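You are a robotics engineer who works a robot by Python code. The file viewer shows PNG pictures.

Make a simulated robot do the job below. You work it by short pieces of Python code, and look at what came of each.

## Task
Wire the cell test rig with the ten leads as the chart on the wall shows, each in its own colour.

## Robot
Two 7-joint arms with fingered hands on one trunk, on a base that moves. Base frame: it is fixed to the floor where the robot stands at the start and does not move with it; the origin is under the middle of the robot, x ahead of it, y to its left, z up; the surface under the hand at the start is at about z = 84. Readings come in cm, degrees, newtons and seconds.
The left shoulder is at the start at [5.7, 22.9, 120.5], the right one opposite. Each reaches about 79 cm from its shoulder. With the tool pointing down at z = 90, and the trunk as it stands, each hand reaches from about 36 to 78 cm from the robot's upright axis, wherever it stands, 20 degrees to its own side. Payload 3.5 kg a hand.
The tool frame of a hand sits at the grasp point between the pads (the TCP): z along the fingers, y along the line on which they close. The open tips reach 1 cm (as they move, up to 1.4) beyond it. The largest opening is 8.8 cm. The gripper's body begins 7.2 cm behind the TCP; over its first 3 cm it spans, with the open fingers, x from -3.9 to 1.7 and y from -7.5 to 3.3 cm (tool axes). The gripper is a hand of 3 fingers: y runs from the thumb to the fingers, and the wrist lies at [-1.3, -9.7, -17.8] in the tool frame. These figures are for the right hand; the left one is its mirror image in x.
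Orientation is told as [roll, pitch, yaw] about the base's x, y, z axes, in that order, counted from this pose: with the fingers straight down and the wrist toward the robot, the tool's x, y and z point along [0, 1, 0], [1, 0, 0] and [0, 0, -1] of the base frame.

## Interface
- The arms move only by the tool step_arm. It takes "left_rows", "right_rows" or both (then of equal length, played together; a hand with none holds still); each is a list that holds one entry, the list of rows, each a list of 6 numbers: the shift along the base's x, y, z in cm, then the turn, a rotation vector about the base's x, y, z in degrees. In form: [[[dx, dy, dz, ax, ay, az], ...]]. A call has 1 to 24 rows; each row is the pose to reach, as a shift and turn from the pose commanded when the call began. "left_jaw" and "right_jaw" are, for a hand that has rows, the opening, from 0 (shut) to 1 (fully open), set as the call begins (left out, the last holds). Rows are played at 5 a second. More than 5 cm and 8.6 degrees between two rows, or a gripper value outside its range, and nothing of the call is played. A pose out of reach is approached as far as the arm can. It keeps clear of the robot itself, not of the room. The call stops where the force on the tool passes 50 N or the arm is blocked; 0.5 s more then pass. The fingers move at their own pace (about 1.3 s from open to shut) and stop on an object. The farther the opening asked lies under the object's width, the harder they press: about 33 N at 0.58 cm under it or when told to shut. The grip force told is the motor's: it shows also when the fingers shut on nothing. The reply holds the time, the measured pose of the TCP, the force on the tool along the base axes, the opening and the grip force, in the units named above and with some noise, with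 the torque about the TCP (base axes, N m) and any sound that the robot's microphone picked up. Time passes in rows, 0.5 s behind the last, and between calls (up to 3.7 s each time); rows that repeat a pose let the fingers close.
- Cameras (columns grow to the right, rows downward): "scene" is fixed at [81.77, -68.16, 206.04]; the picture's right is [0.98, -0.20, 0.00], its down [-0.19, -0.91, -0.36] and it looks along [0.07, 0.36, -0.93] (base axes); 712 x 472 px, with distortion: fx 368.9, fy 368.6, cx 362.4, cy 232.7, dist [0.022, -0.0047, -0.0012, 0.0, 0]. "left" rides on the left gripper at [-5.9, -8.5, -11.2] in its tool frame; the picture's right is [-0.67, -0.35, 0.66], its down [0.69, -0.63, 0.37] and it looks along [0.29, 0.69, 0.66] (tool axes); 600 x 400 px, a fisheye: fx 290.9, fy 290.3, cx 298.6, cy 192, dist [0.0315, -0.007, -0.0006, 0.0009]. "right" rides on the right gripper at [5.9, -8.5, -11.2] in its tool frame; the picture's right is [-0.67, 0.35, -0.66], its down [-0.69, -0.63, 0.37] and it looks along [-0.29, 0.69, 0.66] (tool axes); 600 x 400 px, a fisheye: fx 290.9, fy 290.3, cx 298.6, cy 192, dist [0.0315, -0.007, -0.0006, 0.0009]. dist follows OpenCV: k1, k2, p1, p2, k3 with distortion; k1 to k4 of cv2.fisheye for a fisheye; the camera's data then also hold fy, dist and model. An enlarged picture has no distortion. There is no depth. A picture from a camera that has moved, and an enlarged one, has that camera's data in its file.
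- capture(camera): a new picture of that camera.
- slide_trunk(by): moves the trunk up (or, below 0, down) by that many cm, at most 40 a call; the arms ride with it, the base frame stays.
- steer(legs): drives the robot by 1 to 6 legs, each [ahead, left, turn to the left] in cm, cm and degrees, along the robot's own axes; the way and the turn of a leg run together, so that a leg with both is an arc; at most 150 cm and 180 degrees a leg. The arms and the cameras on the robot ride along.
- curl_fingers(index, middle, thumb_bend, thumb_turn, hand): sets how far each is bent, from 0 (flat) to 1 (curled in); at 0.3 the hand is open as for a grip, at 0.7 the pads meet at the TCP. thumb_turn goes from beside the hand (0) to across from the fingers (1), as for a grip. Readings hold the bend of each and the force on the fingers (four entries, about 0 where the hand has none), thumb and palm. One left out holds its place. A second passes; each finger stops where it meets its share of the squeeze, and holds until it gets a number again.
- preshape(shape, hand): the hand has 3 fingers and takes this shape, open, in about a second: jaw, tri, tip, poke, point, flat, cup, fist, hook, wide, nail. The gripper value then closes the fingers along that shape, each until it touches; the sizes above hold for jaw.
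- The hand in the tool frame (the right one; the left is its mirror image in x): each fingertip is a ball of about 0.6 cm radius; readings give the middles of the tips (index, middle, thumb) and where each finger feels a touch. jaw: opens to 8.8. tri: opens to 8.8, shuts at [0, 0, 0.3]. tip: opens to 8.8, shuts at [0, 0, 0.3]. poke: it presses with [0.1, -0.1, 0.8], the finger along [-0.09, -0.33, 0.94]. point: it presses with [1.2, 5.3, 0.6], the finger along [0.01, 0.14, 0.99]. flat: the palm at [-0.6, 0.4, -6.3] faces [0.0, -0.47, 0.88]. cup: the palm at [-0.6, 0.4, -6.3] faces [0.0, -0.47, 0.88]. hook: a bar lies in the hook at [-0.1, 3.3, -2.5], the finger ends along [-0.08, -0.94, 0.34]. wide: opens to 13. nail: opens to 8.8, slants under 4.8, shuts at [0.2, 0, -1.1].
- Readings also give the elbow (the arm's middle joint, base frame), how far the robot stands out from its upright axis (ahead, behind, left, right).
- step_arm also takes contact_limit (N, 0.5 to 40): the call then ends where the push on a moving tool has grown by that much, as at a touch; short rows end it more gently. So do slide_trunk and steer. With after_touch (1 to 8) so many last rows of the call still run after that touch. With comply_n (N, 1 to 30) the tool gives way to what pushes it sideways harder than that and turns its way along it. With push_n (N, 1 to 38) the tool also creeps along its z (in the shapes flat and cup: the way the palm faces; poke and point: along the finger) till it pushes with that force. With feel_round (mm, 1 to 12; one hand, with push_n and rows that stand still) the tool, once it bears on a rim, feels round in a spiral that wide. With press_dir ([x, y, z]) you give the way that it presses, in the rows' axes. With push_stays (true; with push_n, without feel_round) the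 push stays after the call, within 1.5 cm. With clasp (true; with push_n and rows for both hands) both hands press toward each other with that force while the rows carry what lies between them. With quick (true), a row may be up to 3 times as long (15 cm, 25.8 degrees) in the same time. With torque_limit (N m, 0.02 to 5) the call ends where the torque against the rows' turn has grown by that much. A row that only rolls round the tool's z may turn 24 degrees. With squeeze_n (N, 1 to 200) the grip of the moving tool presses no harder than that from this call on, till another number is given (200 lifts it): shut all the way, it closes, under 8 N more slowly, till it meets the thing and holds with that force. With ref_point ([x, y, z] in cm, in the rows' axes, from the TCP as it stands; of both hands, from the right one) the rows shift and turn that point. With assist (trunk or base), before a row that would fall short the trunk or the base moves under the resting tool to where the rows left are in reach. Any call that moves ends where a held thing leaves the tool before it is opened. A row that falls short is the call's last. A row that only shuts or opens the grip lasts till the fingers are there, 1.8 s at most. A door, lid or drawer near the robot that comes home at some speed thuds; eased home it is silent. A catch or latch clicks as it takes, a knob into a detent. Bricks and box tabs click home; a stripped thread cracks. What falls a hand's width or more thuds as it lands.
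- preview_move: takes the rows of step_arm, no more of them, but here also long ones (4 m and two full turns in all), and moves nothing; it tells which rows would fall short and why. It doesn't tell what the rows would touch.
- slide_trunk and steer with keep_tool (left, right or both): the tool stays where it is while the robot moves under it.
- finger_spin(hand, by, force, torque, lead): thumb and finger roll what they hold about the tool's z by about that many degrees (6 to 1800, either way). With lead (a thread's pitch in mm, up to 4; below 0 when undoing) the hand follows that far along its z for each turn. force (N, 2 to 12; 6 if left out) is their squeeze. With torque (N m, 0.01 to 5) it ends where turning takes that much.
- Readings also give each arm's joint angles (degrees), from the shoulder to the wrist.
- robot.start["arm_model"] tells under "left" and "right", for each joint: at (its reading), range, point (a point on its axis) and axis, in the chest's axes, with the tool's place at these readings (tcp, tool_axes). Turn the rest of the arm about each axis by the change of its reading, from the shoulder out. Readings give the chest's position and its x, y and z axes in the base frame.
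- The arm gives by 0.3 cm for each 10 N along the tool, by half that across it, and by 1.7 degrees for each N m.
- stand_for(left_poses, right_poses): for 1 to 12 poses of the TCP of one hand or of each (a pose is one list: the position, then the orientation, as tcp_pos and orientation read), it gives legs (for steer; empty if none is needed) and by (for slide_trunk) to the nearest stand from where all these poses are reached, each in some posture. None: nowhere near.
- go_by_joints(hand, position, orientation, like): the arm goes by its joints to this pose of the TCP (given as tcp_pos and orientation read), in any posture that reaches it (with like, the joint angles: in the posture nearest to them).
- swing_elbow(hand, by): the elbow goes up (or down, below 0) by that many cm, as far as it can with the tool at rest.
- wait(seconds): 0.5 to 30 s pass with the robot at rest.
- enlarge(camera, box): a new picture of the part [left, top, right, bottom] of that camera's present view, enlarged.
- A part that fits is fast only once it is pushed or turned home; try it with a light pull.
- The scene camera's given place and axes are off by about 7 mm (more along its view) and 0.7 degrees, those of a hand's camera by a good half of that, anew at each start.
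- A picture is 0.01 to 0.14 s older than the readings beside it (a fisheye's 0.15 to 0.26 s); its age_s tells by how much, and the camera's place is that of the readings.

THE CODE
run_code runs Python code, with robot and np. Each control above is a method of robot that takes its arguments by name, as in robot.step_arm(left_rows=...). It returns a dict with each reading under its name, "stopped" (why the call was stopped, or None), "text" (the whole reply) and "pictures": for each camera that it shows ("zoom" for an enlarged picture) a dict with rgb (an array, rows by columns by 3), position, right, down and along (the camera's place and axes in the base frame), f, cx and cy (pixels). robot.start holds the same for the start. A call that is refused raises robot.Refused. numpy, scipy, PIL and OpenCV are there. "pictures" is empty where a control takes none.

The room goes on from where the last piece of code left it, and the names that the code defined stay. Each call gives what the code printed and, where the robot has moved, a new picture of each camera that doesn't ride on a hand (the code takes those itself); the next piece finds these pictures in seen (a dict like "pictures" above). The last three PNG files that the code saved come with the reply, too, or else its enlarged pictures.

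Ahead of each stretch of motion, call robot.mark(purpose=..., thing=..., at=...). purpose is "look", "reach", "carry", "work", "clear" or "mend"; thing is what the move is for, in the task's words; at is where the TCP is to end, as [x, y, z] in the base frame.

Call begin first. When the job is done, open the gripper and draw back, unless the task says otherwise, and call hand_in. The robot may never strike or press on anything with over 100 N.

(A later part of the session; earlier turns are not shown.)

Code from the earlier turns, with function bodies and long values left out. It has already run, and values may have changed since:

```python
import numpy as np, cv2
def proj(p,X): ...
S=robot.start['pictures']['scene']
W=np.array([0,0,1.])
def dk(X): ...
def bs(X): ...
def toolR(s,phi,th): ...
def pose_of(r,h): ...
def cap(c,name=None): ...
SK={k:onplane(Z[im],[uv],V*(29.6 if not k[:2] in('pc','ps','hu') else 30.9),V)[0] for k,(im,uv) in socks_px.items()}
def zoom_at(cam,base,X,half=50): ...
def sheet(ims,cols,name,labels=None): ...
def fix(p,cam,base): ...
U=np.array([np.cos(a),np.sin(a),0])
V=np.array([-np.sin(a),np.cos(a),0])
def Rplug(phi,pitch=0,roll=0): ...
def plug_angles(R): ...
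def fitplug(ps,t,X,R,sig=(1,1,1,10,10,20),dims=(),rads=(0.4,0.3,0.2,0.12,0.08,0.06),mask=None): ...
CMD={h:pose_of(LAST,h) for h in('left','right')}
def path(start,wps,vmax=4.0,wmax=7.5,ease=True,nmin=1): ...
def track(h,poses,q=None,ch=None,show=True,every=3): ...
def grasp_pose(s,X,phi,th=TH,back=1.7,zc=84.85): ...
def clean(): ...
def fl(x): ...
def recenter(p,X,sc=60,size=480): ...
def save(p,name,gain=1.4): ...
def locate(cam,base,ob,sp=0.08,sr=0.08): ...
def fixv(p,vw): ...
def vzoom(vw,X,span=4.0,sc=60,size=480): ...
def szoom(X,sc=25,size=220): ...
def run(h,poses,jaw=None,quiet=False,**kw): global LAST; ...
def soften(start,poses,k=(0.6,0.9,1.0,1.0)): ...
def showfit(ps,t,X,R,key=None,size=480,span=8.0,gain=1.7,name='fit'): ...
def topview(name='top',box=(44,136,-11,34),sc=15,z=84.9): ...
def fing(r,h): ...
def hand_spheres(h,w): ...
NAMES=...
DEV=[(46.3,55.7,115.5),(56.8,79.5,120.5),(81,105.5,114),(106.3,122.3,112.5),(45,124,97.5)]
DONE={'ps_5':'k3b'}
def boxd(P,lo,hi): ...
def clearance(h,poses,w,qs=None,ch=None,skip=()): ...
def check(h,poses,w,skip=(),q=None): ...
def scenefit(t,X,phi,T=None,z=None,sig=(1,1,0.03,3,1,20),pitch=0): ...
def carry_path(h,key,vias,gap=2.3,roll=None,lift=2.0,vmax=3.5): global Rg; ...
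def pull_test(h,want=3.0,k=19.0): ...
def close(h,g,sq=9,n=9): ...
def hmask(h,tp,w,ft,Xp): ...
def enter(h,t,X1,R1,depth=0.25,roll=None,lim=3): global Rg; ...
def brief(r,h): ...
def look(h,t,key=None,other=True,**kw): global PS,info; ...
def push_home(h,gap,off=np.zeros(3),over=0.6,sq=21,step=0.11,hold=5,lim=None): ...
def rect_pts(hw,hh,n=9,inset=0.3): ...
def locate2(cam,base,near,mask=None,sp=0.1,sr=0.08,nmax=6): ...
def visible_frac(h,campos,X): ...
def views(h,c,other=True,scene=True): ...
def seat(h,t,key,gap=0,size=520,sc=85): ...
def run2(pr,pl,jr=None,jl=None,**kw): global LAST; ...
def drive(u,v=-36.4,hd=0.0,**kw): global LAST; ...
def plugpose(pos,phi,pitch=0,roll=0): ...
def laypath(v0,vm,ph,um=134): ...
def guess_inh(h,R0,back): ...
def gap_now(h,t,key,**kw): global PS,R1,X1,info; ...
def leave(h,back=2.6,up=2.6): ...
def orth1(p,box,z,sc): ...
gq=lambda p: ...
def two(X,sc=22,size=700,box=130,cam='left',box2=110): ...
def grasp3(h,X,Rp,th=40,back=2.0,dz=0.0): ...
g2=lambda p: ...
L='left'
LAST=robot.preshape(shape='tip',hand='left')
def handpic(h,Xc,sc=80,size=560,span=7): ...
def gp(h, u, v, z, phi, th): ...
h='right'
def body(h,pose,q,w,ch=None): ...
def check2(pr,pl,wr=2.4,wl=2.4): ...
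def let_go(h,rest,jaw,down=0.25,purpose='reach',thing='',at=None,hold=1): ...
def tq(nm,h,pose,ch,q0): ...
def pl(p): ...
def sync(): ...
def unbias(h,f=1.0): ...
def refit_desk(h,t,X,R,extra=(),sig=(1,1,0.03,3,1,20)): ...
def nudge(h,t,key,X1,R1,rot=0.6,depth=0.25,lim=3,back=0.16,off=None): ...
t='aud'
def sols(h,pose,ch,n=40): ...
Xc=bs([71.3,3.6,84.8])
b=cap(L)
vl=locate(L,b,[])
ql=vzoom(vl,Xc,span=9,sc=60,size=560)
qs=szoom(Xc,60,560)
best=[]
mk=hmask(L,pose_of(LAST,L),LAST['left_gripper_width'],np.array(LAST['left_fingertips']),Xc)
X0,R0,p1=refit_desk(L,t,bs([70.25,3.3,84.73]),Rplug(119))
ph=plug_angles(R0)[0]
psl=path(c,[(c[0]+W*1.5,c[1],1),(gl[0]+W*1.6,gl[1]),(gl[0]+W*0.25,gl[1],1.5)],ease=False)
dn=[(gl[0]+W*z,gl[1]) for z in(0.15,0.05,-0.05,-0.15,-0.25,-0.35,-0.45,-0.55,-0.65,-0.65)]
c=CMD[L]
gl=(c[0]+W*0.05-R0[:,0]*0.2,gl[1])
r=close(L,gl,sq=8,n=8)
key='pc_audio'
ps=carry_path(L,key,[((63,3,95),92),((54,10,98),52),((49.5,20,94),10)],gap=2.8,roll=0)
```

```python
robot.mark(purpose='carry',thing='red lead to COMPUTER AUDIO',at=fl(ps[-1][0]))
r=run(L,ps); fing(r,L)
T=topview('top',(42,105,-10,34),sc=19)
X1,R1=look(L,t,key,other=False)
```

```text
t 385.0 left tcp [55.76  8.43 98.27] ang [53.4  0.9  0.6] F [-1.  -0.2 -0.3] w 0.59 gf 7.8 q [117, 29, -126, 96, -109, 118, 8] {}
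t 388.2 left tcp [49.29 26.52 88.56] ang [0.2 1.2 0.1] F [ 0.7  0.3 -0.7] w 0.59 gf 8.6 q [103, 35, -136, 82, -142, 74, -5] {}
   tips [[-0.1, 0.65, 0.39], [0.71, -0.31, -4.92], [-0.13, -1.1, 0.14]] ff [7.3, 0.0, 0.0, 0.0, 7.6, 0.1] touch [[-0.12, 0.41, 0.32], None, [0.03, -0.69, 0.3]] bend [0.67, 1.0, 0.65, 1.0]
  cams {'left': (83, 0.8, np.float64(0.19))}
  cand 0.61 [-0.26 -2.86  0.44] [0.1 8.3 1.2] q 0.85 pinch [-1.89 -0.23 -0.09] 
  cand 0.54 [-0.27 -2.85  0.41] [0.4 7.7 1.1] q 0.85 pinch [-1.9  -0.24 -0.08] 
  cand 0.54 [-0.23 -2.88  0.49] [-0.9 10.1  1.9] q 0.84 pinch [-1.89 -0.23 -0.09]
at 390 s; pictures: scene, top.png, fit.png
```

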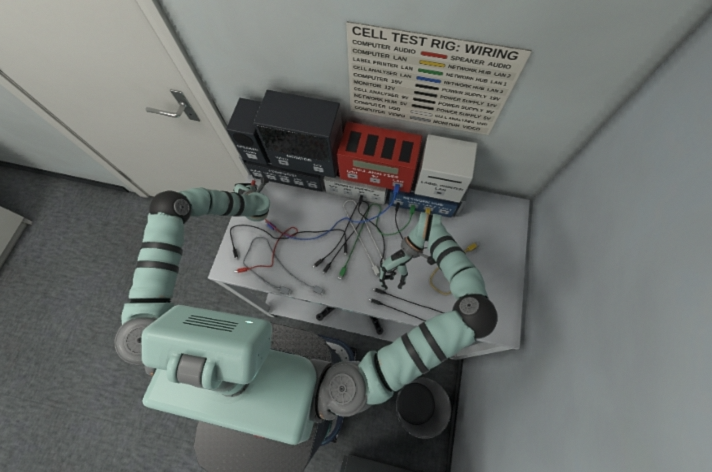

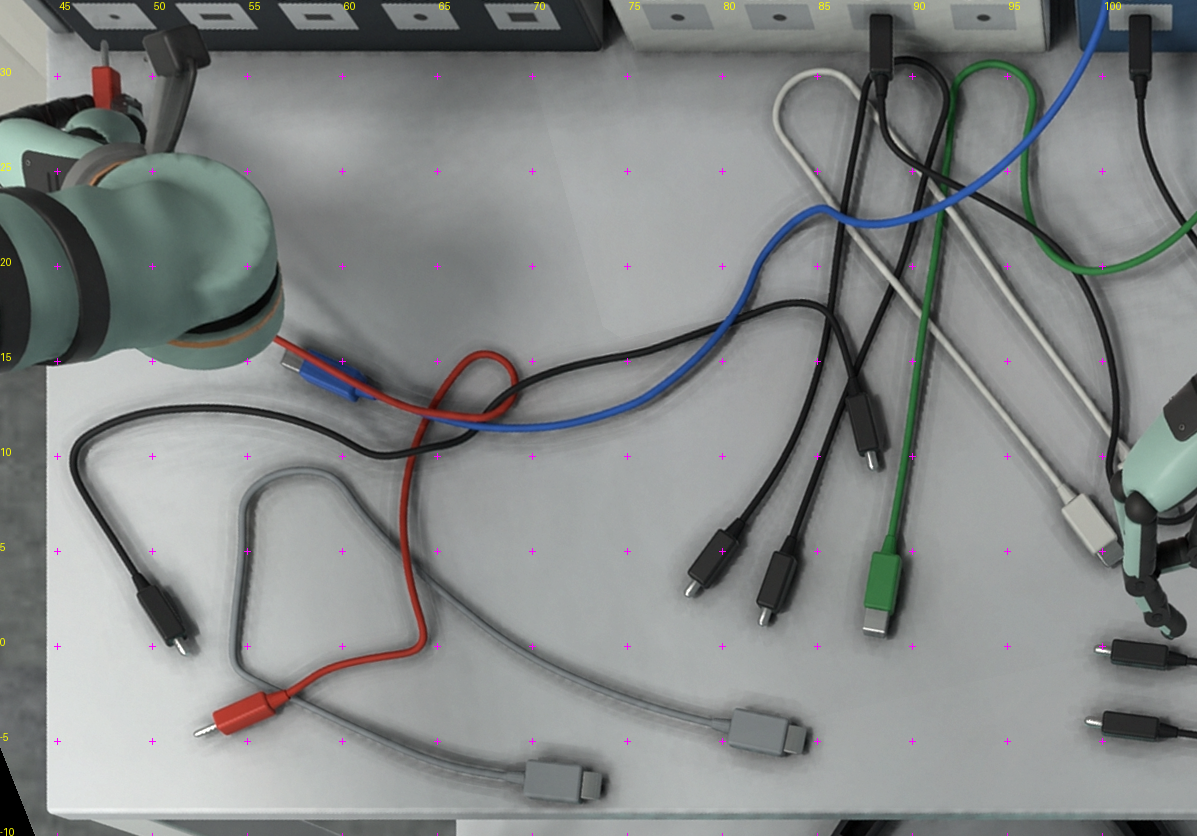

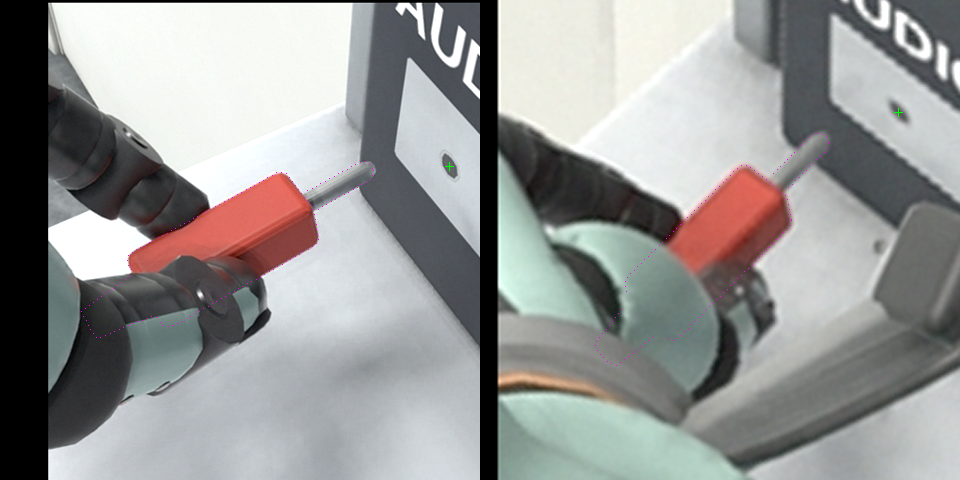

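```python
r=enter(L,t,X1,R1,depth=0.3)
gp_=gap_now(L,t,key); print(gp_)
```

```text
t 393.1 left tcp [49.35 28.28 88.5 ] ang [-0.4 -6.8  0.1] F [ 1.1 -2.6  0.1] w 0.6 gf 8.2 q [100, 35, -130, 73, -133, 73, -23] {}
   tips [[-0.1, 0.65, 0.39], [0.71, -0.31, -4.92], [0.02, -1.09, 0.18]] ff [7.4, 0.0, 0.0, 0.0, 7.7, 0.1] touch [[-0.13, 0.4, 0.29], None, [0.0, -0.7, 0.3]] bend [0.67, 1.0, 0.66, 1.0]
  cams {'left': (65, 0.9, np.float64(0.23))}
  cand 0.72 [-0.05 -1.11 -0.01] [-0.6 -0.8  1.5] q 0.74 pinch [-1.88 -0.3  -0.15] 
  cand 0.69 [-0.09 -1.1  -0.07] [-0.5 -0.9  0.6] q 0.74 pinch [-1.89 -0.34 -0.1 ] 
  tip offset [-0.04  0.24 -0.03]
1.1140013732370642
at 393 s; pictures: scene, fit.png
```

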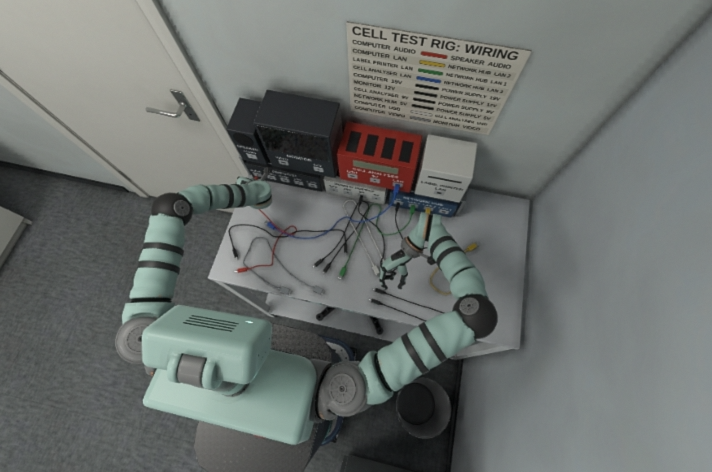

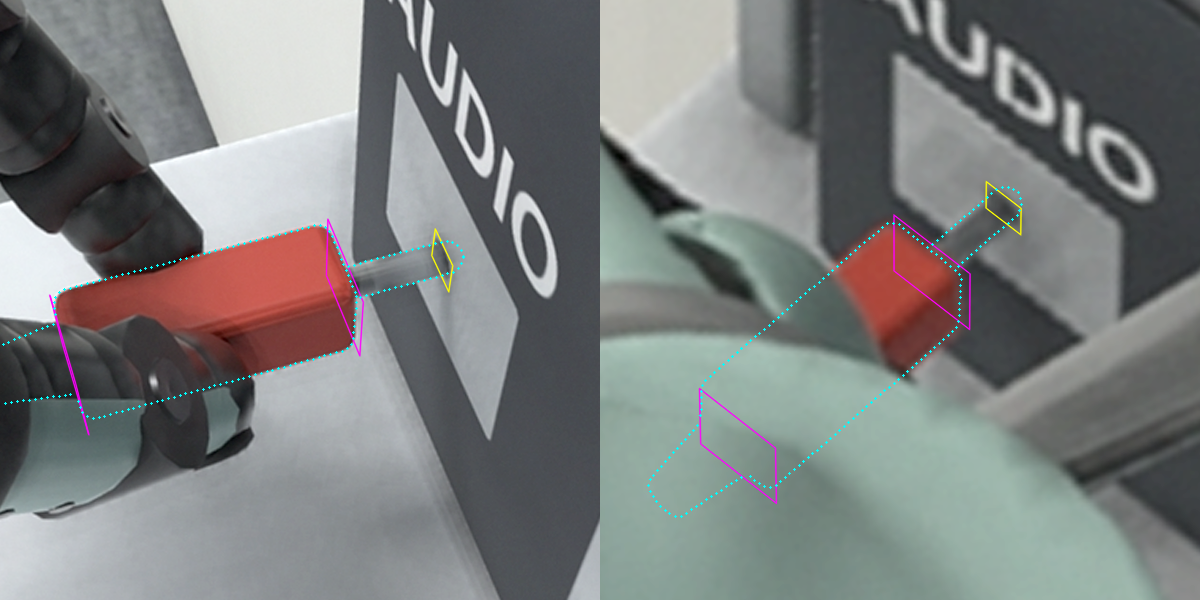

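```python
def clear_at(h,d=1.5): 
    c=CMD[h]; res=clearance(h,[(c[0]+V*d,c[1])],0.8); HS=hand_spheres(h,0.8); C=dk(c[0]+V*d+HS[:,:3]@c[1].T)
    dd=np.min([boxd(C,(a,31.4,84),(b,45,z)) for a,b,z in DEV],axis=0)-HS[:,3]; o=np.argsort(dd)[:4]; print('  clear',[(NAMES[i],round(dd[i],2)) for i in o],res.get('plugs')); return min(dd[i] for i in range(len(dd)) if NAMES[i] not in('itip','ttip'))
if clear_at(L)>0.3:
    robot.mark(purpose='work',thing='red lead into COMPUTER AUDIO',at=fl(CMD[L][0]+V*1.1))
    r=push_home(L,1.11,off=U*0.03,sq=20); seat(L,t,key)
```

```text
clear [('itip', np.float64(0.82)), ('ttip', np.float64(0.88)), ('cam', np.float64(1.15)), ('idip', np.float64(1.19))] (27.86, 'wrist:ps_5', 0)
t 397.9 left tcp [49.54 29.63 88.51] ang [-0.3 -7.   0. ] F [  0.5 -12.9   0.3] w 0.33 gf 20.1 q [99, 33, -129, 67, -131, 72, -28] {'heard': 'snap'}
   tips [[-0.1, 0.65, 0.39], [0.71, -0.15, -5.02], [0.06, -1.01, 0.17]] ff [20.3, 0.0, 0.0, 0.0, 19.9, 0.0] touch [[-0.16, 0.49, 0.35], None, [0.06, -0.58, 0.23]] bend [0.67, 1.0, 0.66, 1.0]
   mean [ -0.3  -13.19   0.75]
  cam 18 0.42 [0.05 0.01 0.05 0.01 0.02 0.01]
at 398 s; pictures: scene, fit.png
```

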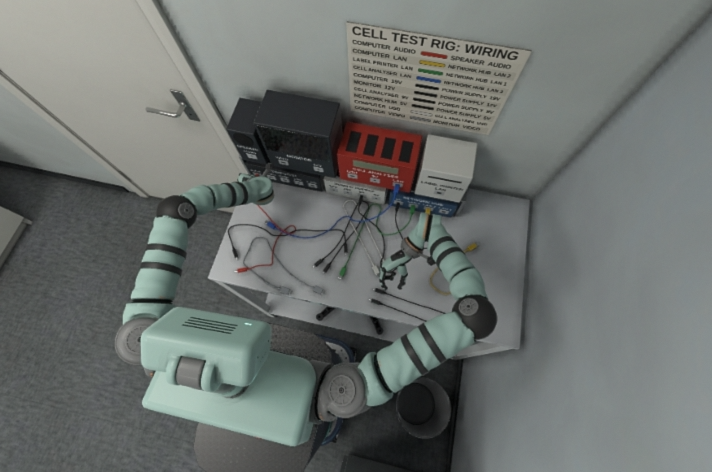

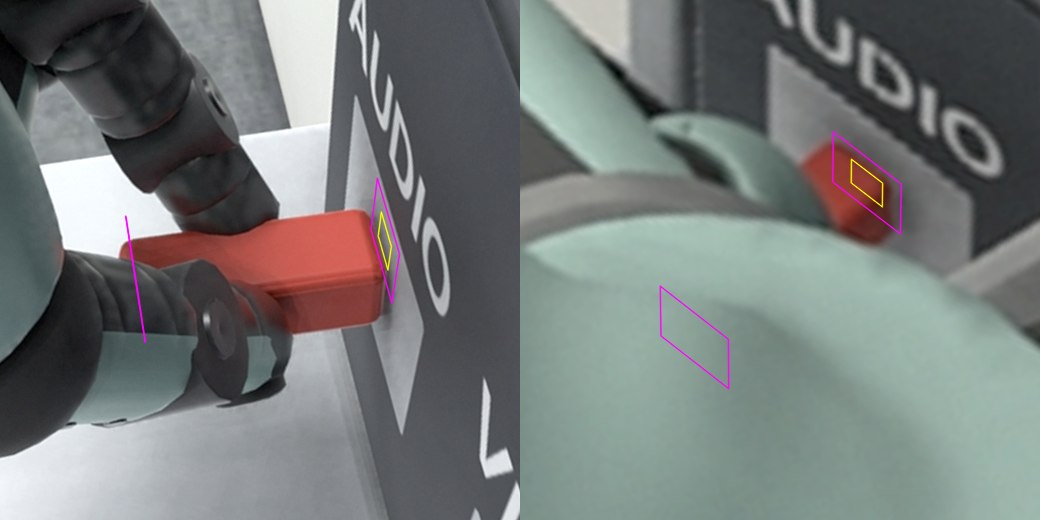

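```python
r=pull_test(L,want=3,k=17); print(r.get('heard')); seat(L,t,key)
T=topview('top',(48,84,0,28),sc=32)
br=cap('right'); X=bs([63,14,85.5]); uv=proj(br,X); print(uv)
try: save(recenter(zoom_at('right',br,X,80),X,35,700),'right')
except Exception as e: print(e)
clean()
```

```text
t 399.2 left tcp [49.54 29.15 88.44] ang [-0.6 -6.6  0.1] F [0.3 2.7 1.2] w 0.26 gf 19.8 q [100, 34, -130, 70, -132, 72, -25] {}
   pull 0.95 [0.78 2.77 0.59]
None
  cam 67 1.0 [ 0.07 -0.1   0.18  0.03  0.01  0.01]
[[493.15 185.88]]
at 399 s; pictures: scene, fit.png, top.png, right.png
```

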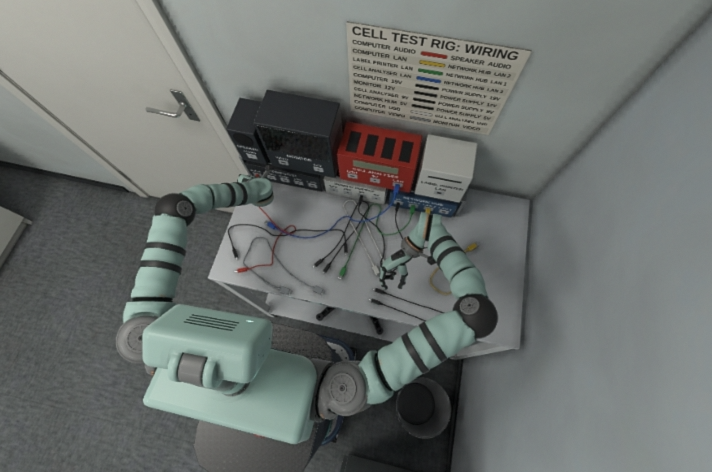

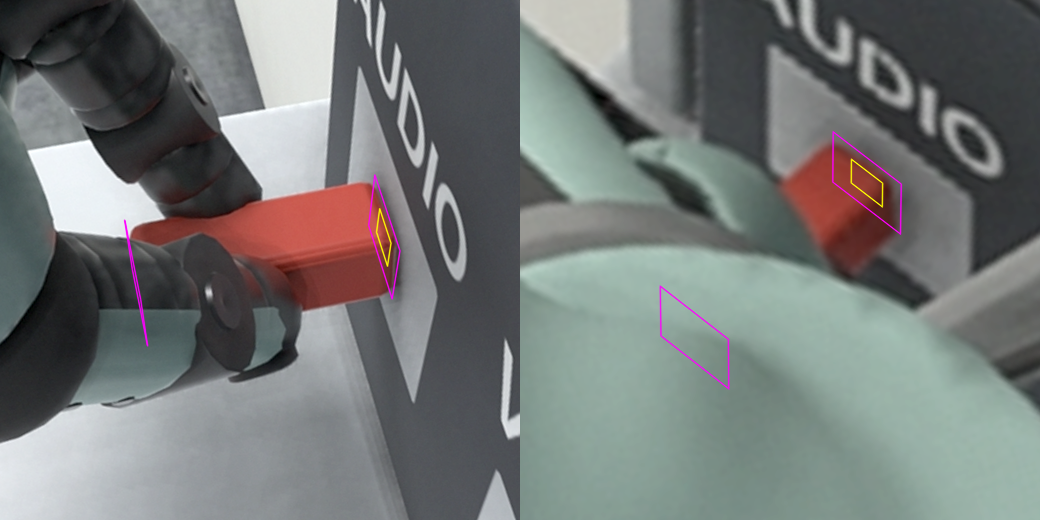

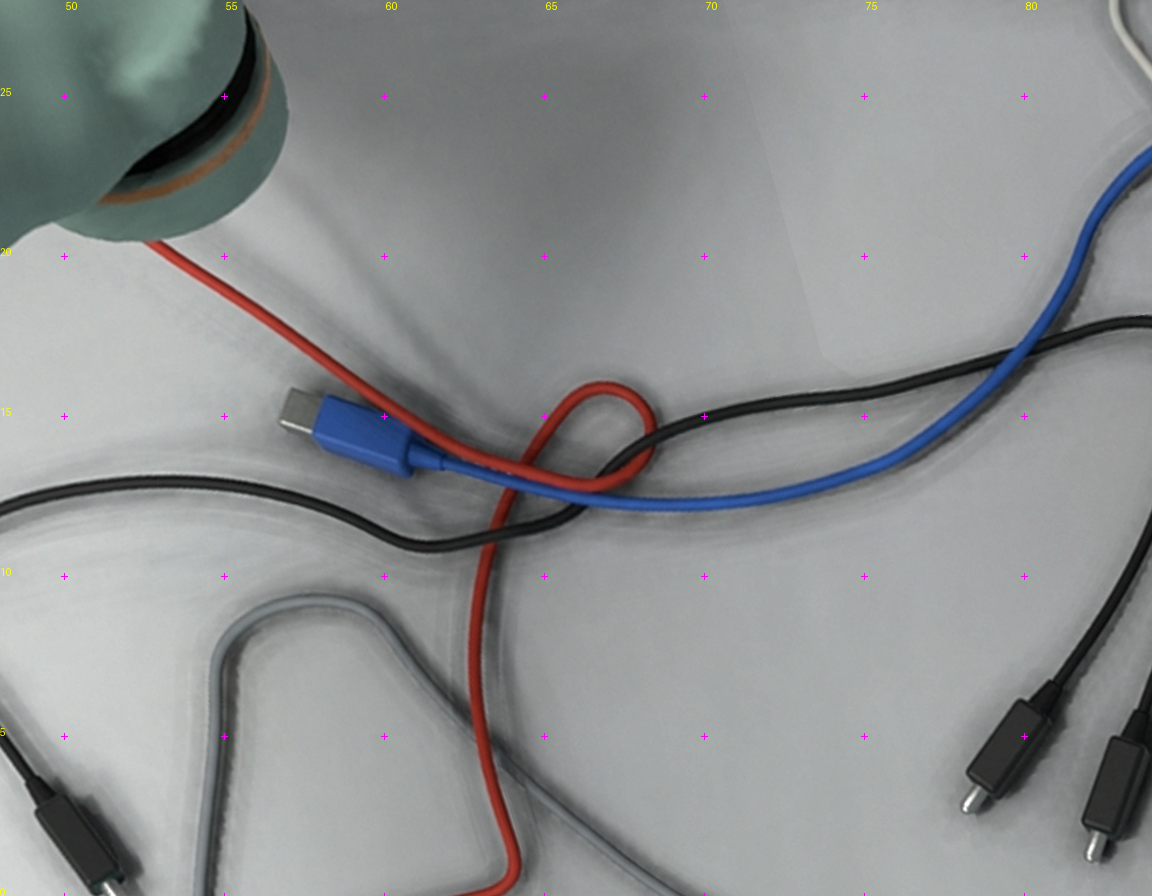

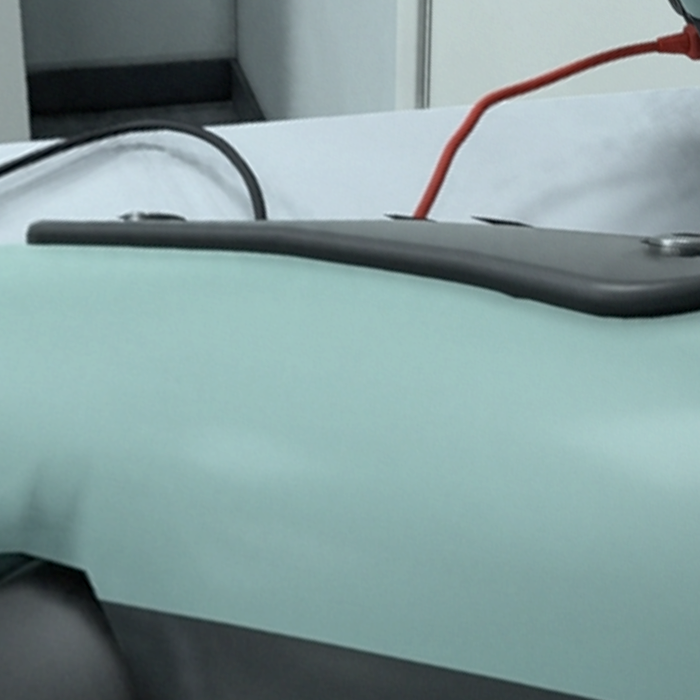

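```python
DONE['pc_audio']='r_a'; t='lan'
qs=szoom(bs([59,15,85]),60,560)
ps=leave(L); wp=[(bs([52,18,95]),toolR(-1,30,28)),(bs([55,13.5,92]),toolR(-1,70,15))]
ps2=soften(CMD[L],ps+path(ps[-1],wp,vmax=3.5,ease=False),k=(0.7,1.0,1.0))
if check(L,ps2,2.3,skip=('pc_audio',)):
    robot.mark(purpose='reach',thing='blue lead (plug beside the red cord)',at=fl(bs([57.4,15.4,85.1])))
    r=run(L,ps2,jaw=2.2); print(unbias(L,0.7))
    Xc=bs([59,15,85]); b=cap(L); vl=locate2(L,b,SK['pc_video'],hmask(L,CMD[L],2.2,np.array(LAST['left_fingertips']),SK['pc_video'])); print(vl['n'],vl['x']); ql=vzoom(vl,Xc,span=10,sc=60,size=560); best=[]
    mk0=hmask(L,pose_of(LAST,L),LAST['left_gripper_width'],np.array(LAST['left_fingertips']),Xc); mk=lambda p,o: mk0(p,o) if p is ql else np.ones(len(o),bool)
    for ro in(-25,0,25):
        Xf,Rf,dm,qq=fitplug([qs,ql],t,bs([58,15.1,84.9]),Rplug(73,-5,ro),sig=(1,1,0.3,15,15,15),mask=mk)
        print(ro,dk(Xf),plug_angles(Rf).round(1),round(qq,2)); best.append((qq,Xf,Rf))
    qq,X0,R0=max(best,key=lambda b:b[0]); showfit([qs,ql],t,X0,R0,size=600,span=9)
```

```text
check 17 rows {'dev': (1.56, 'itip', 1), 'desk': (4.11, 'tip2', 1), 'wall': (15.16, 'itip', 1), 'plugs': (27.07, 'wrist:ps_5', 16), 'arm': (33.38, 'wrist', 9)} | ik ok True [  99.   33. -115.   64. -103.  122.  -17.] | every row is in reach
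t 404.0 left tcp [54.92 13.48 92.13] ang [ 70.  -24.9  -0. ] F [ 0.3  0.1 -0.6] w 2.41 gf 0.1 q [103, 32, -121, 65, -95, 117, -16] {}
[-0.08 -0.02  0.13]
0 [0. 0. 0. 0. 0. 0.]
-25 [58.09 15.08 84.6 ] [73.3 -9.9 -0.5] 0.32
0 [58.15 15.1  84.73] [72.2 -6.2  1.9] 0.38
25 [58.03 15.17 84.87] [73.1 -8.  28.1] 0.34
at 404 s; pictures: scene, fit.png
```

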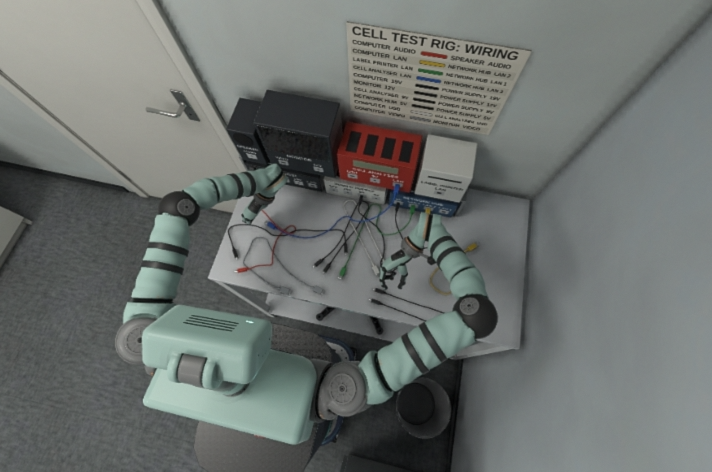

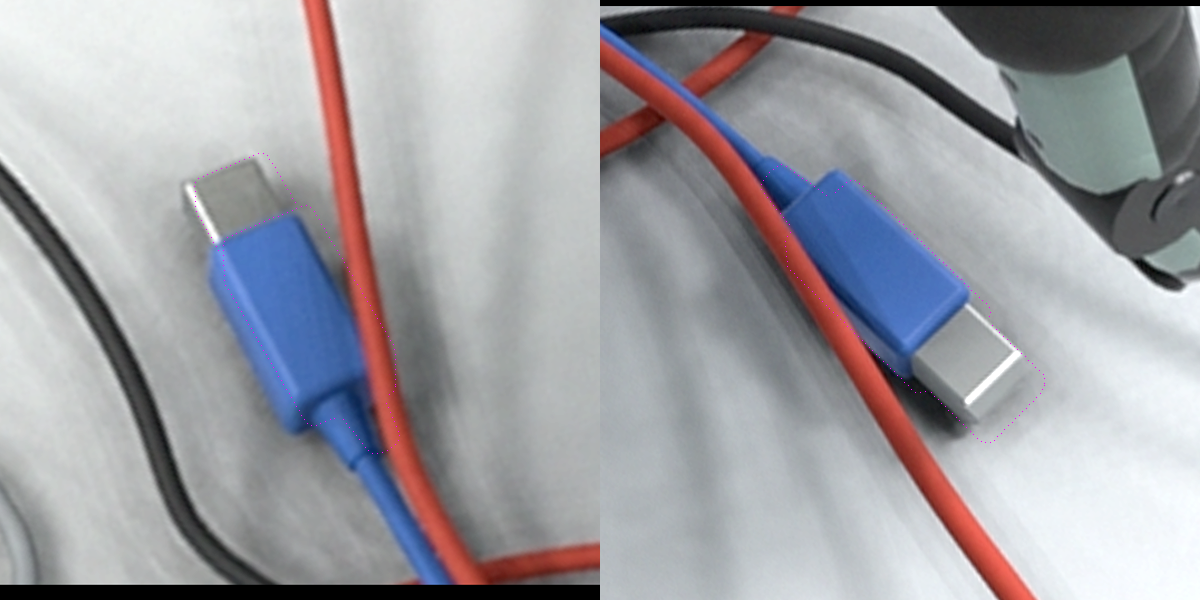

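```python
pl_=fixv(zoom_at(L,b,bs([60,14,85]),150),vl); ps_=fix(zoom_at('scene',S,bs([60,14,85])),'scene',S)
box=(53,67,9,20); print(dk(vl['pos']))
sheet([orth1(ps_,box,84.45,50),orth1(pl_,box,84.45,50),orth1(ps_,box,85.5,50),orth1(pl_,box,85.5,50)],2,'weave'); clean()
```

```text
[ 55.21  22.48 104.68]
at 404 s; pictures: weave.png
```

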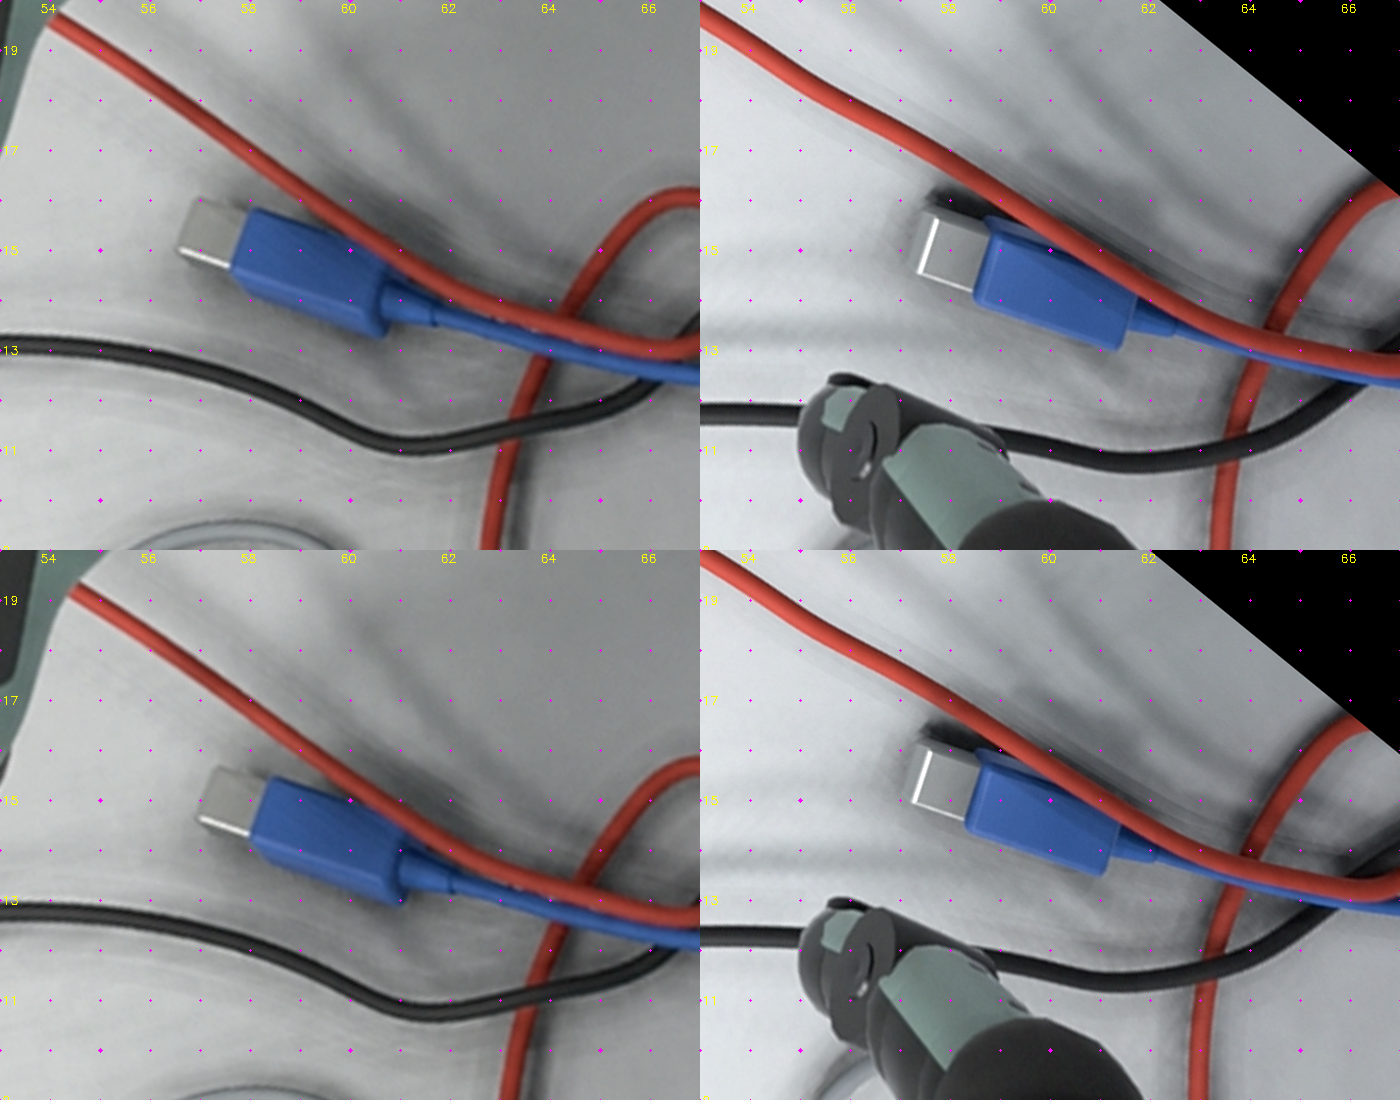

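```python
X0=bs([58.2,14.85,84.87]); R0=Rplug(72)
def along(x,z,lat=0): 
    P=dk(X0+R0[:,0]*x+R0[:,1]*lat); return gp(L,P[0],P[1],z,72,3)
gl=along(-0.95,84.88)
psl=path(CMD[L],[along(0.9,87.3),along(0.9,85.2)+(2,)],ease=False)+[along(0.8,84.92),along(0.4,84.88),along(-0.1,84.88),along(-0.6,84.88),along(-0.9,84.88),gl,gl]
if check(L,psl,1.9):
    robot.mark(purpose='reach',thing='blue lead (plug beside the red cord)',at=fl(gl[0]))
    r=run(L,psl,jaw=1.95); fing(r,L); print(unbias(L,0.0))
    handpic(L,X0-R0[:,0]*0.95,sc=60,span=9)
```

```text
check 11 rows {'dev': (2.94, 'wrist', 1), 'desk': (1.11, 'tip2', 10), 'wall': (16.54, 'wrist', 1), 'plugs': (7.86, 'cam:pc_audio', 4), 'arm': (37.38, 'fore', 9)} | ik ok True [  89.   23. -110.   42. -100.  122.  -29.] | every row is in reach
t 406.3 left tcp [59.19 14.68 85.24] ang [ 72.1 -37.    0.3] F [-0.8  0.2  0.4] w 1.79 gf 0.1 q [92, 22, -118, 43, -90, 118, -28] {}
   tips [[-0.02, 1.44, 0.43], [0.84, -0.29, -3.88], [0.04, -1.59, 0.33]] ff [0.0, 0.0, 0.1, 0.0, 0.1, 0.1] touch None bend [0.61, 0.93, 0.62, 1.0]
[0.08 0.13 0.08]
at 406 s; pictures: scene, fit.png
```

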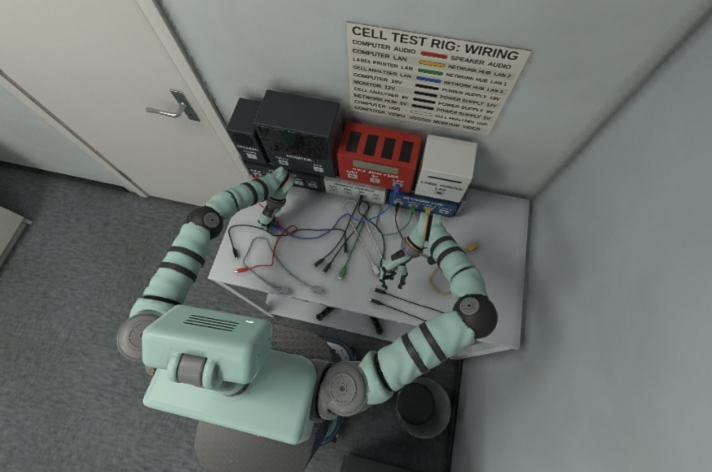

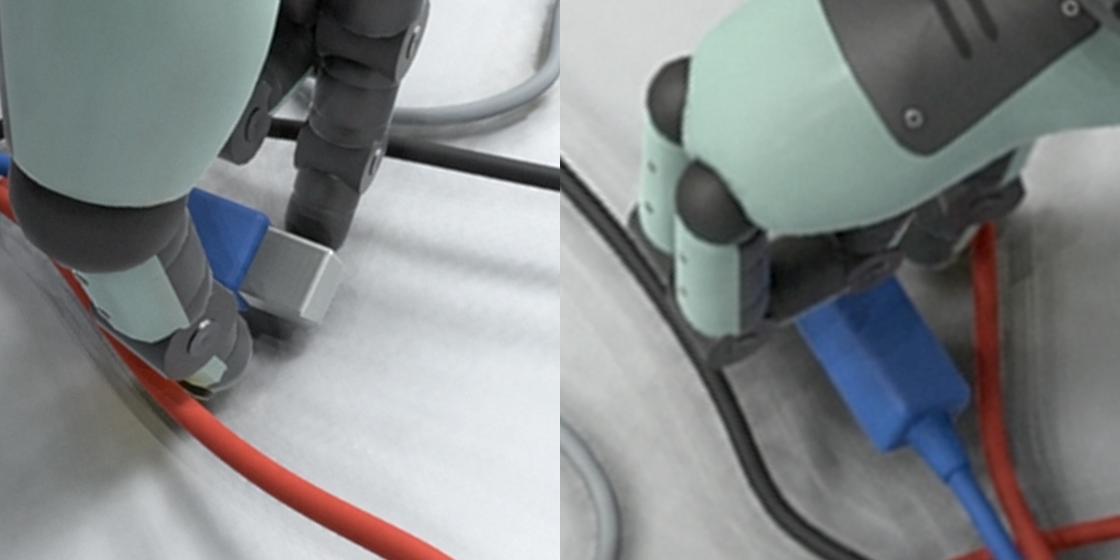

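```python
gl=along(-1.95,84.9,0.08)
psl=[along(-0.9,84.9,0.05),along(-0.9,84.9,0.08),along(-1.3,84.9,0.08),along(-1.7,84.9,0.08),gl,gl]
r=run(L,psl,jaw=2.5); fing(r,L)
handpic(L,X0-R0[:,0]*1.95,sc=60,span=9)
```

```text
t 407.9 left tcp [60.06 14.36 85.25] ang [ 72.  -37.    0.1] F [-0.9  0.   0. ] w 2.31 gf 0.1 q [92, 22, -117, 45, -90, 117, -26] {}
   tips [[0.04, 1.8, 0.38], [0.84, -0.29, -3.88], [0.1, -1.88, 0.24]] ff [0.0, 0.0, 0.0, 0.0, 0.1, 0.0] touch None bend [0.58, 0.93, 0.59, 1.0]
at 408 s; pictures: scene, fit.png
```

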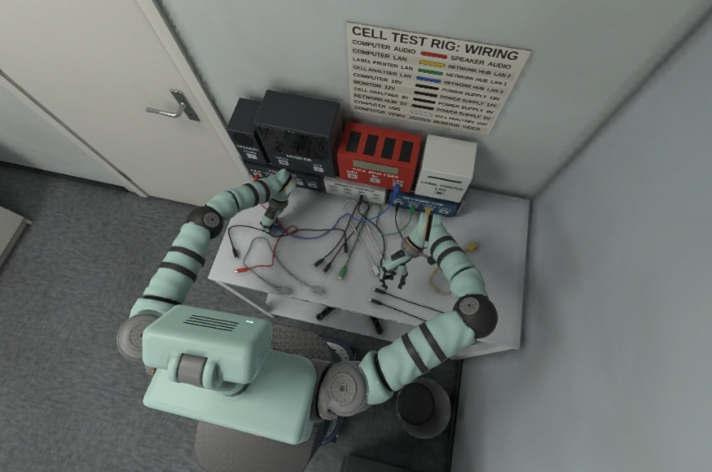

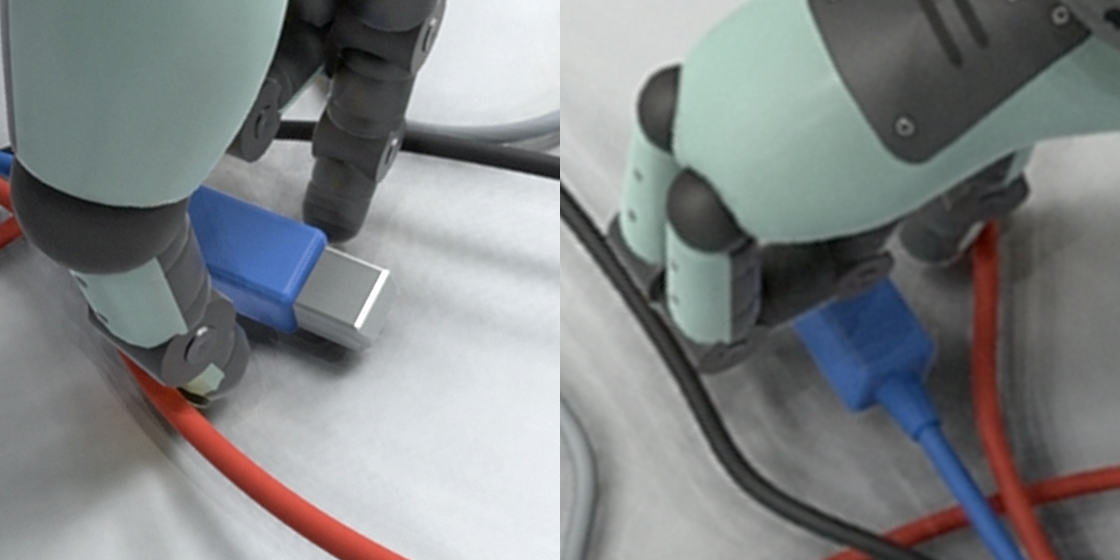

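```python
gl=along(-2.1,84.88,0.03); r=close(L,gl,sq=8,n=7)
wp=[(gl[0]+W*1.8-V*0.5,gl[1],1.5),gp(L,63,10,92,90,3),gp(L,71,5,93,130,0),gp(L,74.5,3.5,87.5,158,-3),gp(L,74.5,3.2,85.6,162,-3)+(1.3,),gp(L,74.5,3.2,84.95,162,-3)+(1,)]
psl=soften(CMD[L],path(CMD[L],wp,vmax=3,ease=False),k=(0.7,1))
if check(L,psl,1.1) and abs(LAST['left_fingertips'][0][1]-LAST['left_fingertips'][2][1])>1.9:
    robot.mark(purpose='carry',thing='blue lead (free plug, clear of the red cord)',at=fl(psl[-1][0]))
    r=run(L,psl); fing(r,L)
    T=topview('top',(42,115,-10,34),sc=17)
```

```text
t 409.5 left tcp [60.13 14.28 85.15] ang [ 72.  -37.    0.1] F [0.2 0.5 0.5] w 0.77 gf 7.7 q [92, 22, -117, 45, -90, 117, -26] {}
   tips [[-0.01, 1.16, 0.4], [0.72, -0.27, -4.46], [-0.03, -1.2, 0.35]] ff [8.6, 0.1, 0.1, 0.0, 8.7, 0.0] touch [[-0.07, 0.67, 0.34], None, [0.0, -0.78, 0.19]] bend [0.64, 0.97, 0.66, 1.0]
  check 17 rows {'dev': (4.13, 'wrist', 0), 'desk': (1.17, 'idip', 16), 'wall': (17.73, 'wrist', 0), 'plugs': (10.32, 'cam:pc_audio', 0), 'arm': (25.49, 'mmcp', 11)} | ik ok True [ 73.  45. -85. 100. -91.  49. 116.] | every row is in reach
t 413.4 left tcp [74.62  3.23 85.32] ang [162.2 -42.8   0.1] F [ 0.6  0.4 -0.4] w 0.77 gf 7.7 q [82, 45, -96, 101, -80, 40, 116] {}
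   tips [[0.03, 1.0, 0.41], [0.62, -0.2, -4.98], [-0.03, -1.2, 0.35]] ff [8.6, 0.0, 0.0, 0.0, 8.6, 0.0] touch [[0.0, 0.67, 0.38], None, [0.02, -0.85, 0.2]] bend [0.65, 1.0, 0.66, 1.0]
at 413 s; pictures: scene, top.png
```

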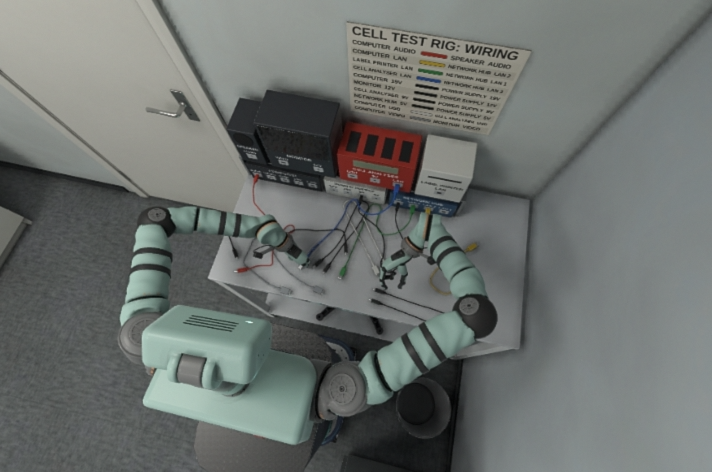

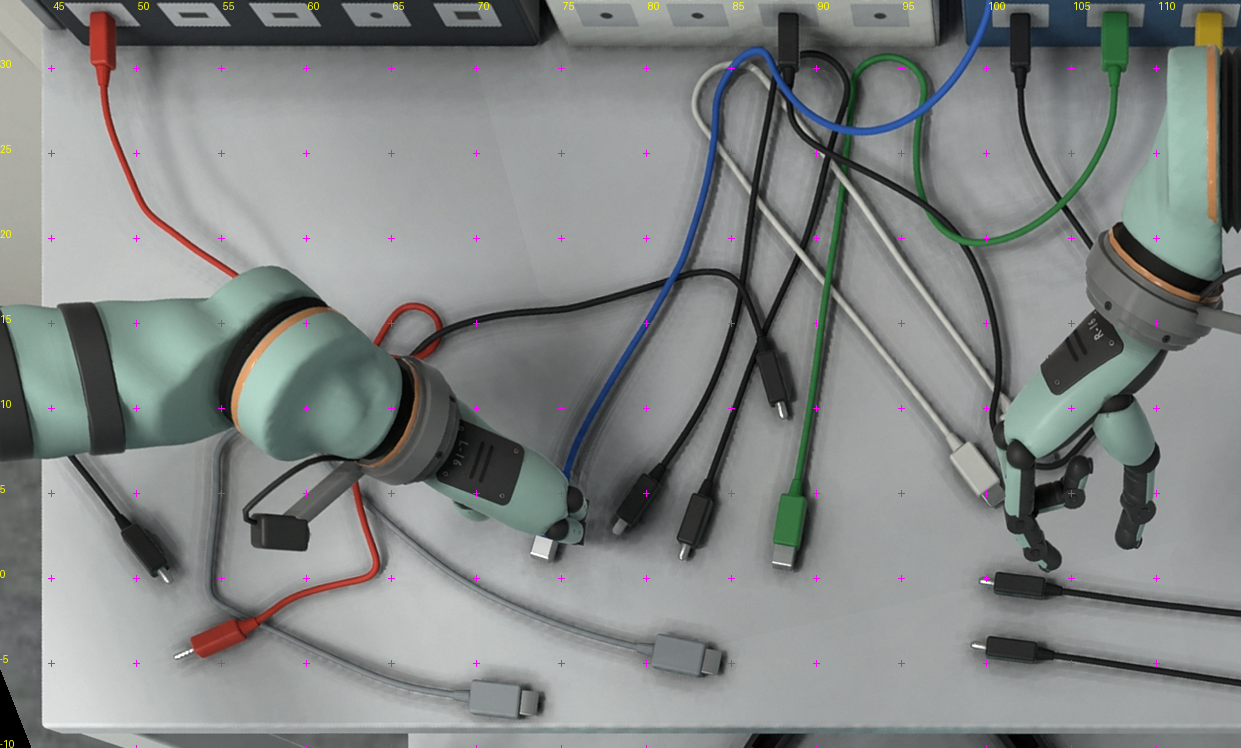

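```python
c=CMD[L]; d=(c[0]-W*0.15,c[1]); park=(bs([40,2,108]),toolR(-1,165,15))
psl=[d,d,(d[0]+W*0.4,d[1])]; psl+=path(psl[-1],[(d[0]+W*4,d[1]),(bs([60,3,98]),toolR(-1,163,5)),park],ease=False); psl=soften(c,psl,k=(0.7,1))
ps=[CMD[h]]*5+path(CMD[h],[(bs([92,-2,98]),toolR(1,180,40)),(bs([83,-2,94]),toolR(1,168,41))]); ps=soften(CMD[h],ps,k=(0.7,1,1))
if check(L,psl,2.4) and check2(ps,psl)>5:
    robot.mark(purpose='reach',thing='blue lead (free plug)',at=fl(bs([75,4,85.1])))
    r=run2(ps,psl,jr=2.35,jl=2.5); print(unbias(h,0.7))
    X0,R0,p1=scenefit('lan',bs([74.2,2.4,0]),160); showfit([p1],'lan',X0,R0)
    T=topview('top',(42,135,-10,34),sc=14)
```

```text
check 15 rows {'dev': (17.65, 'wrist', 9), 'desk': (1.02, 'idip', 1), 'wall': (30.03, 'wrist', 14), 'plugs': (23.85, 'wrist:pc_audio', 1), 'arm': (25.23, 'palm1', 3)} | ik ok True [ 91.  90. -87.  89. -77. 119.  56.] | every row is in reach
  check2 15 rows; arms apart 25.2 at 3 ik True True
t 417.6 right tcp [83.12 -2.11 93.77] ang [168.2   1.3   0.7] F [-0.1 -0.2 -1. ] w 2.25 gf 0.0 q [92, 54, -106, 103, -35, 51, 122] {}
t 417.6 left tcp [ 40.18   2.09 107.91] ang [165.2 -25.2  -0.1] F [ 0.4 -0.1 -0.1] w 2.18 gf 0.0 q [95, 91, -92, 90, -75, 116, 56] {}
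[ 0.12 -0.11 -0.23]
  scene fit [74.01  2.29 84.83] [155.5  -0.    0.6] 0.8
at 418 s; pictures: scene, fit.png, top.png
```

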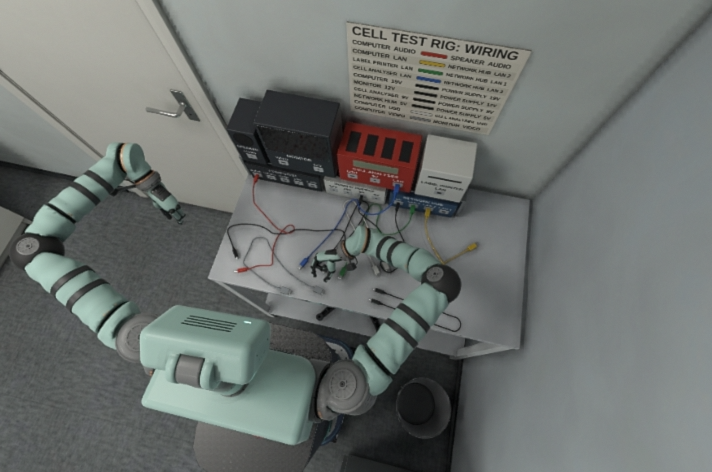

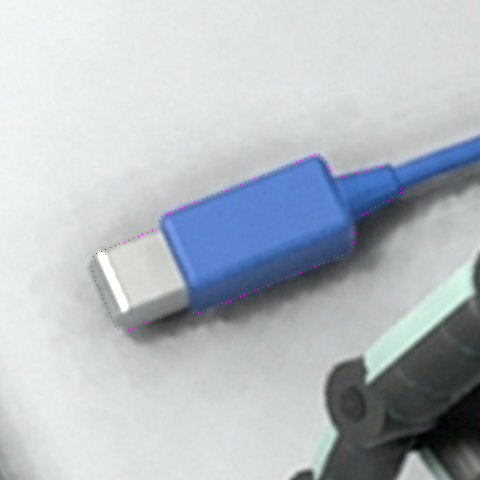

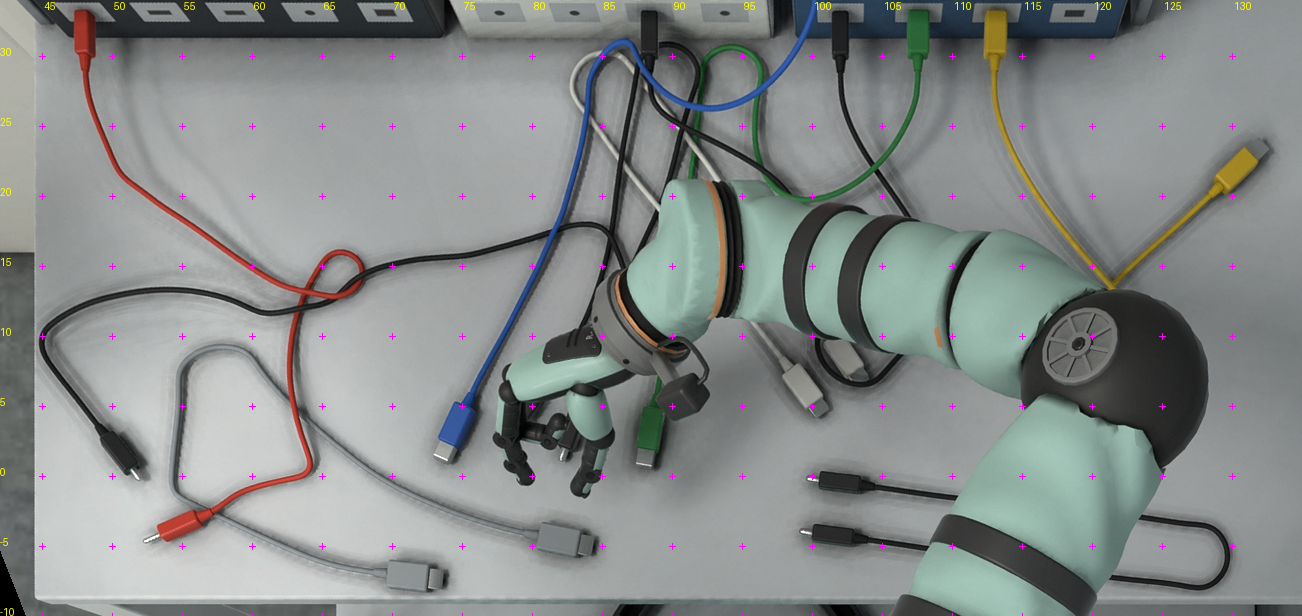

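```python
import inspect
T=topview()
```

```text
at 418 s; pictures: top.png
```

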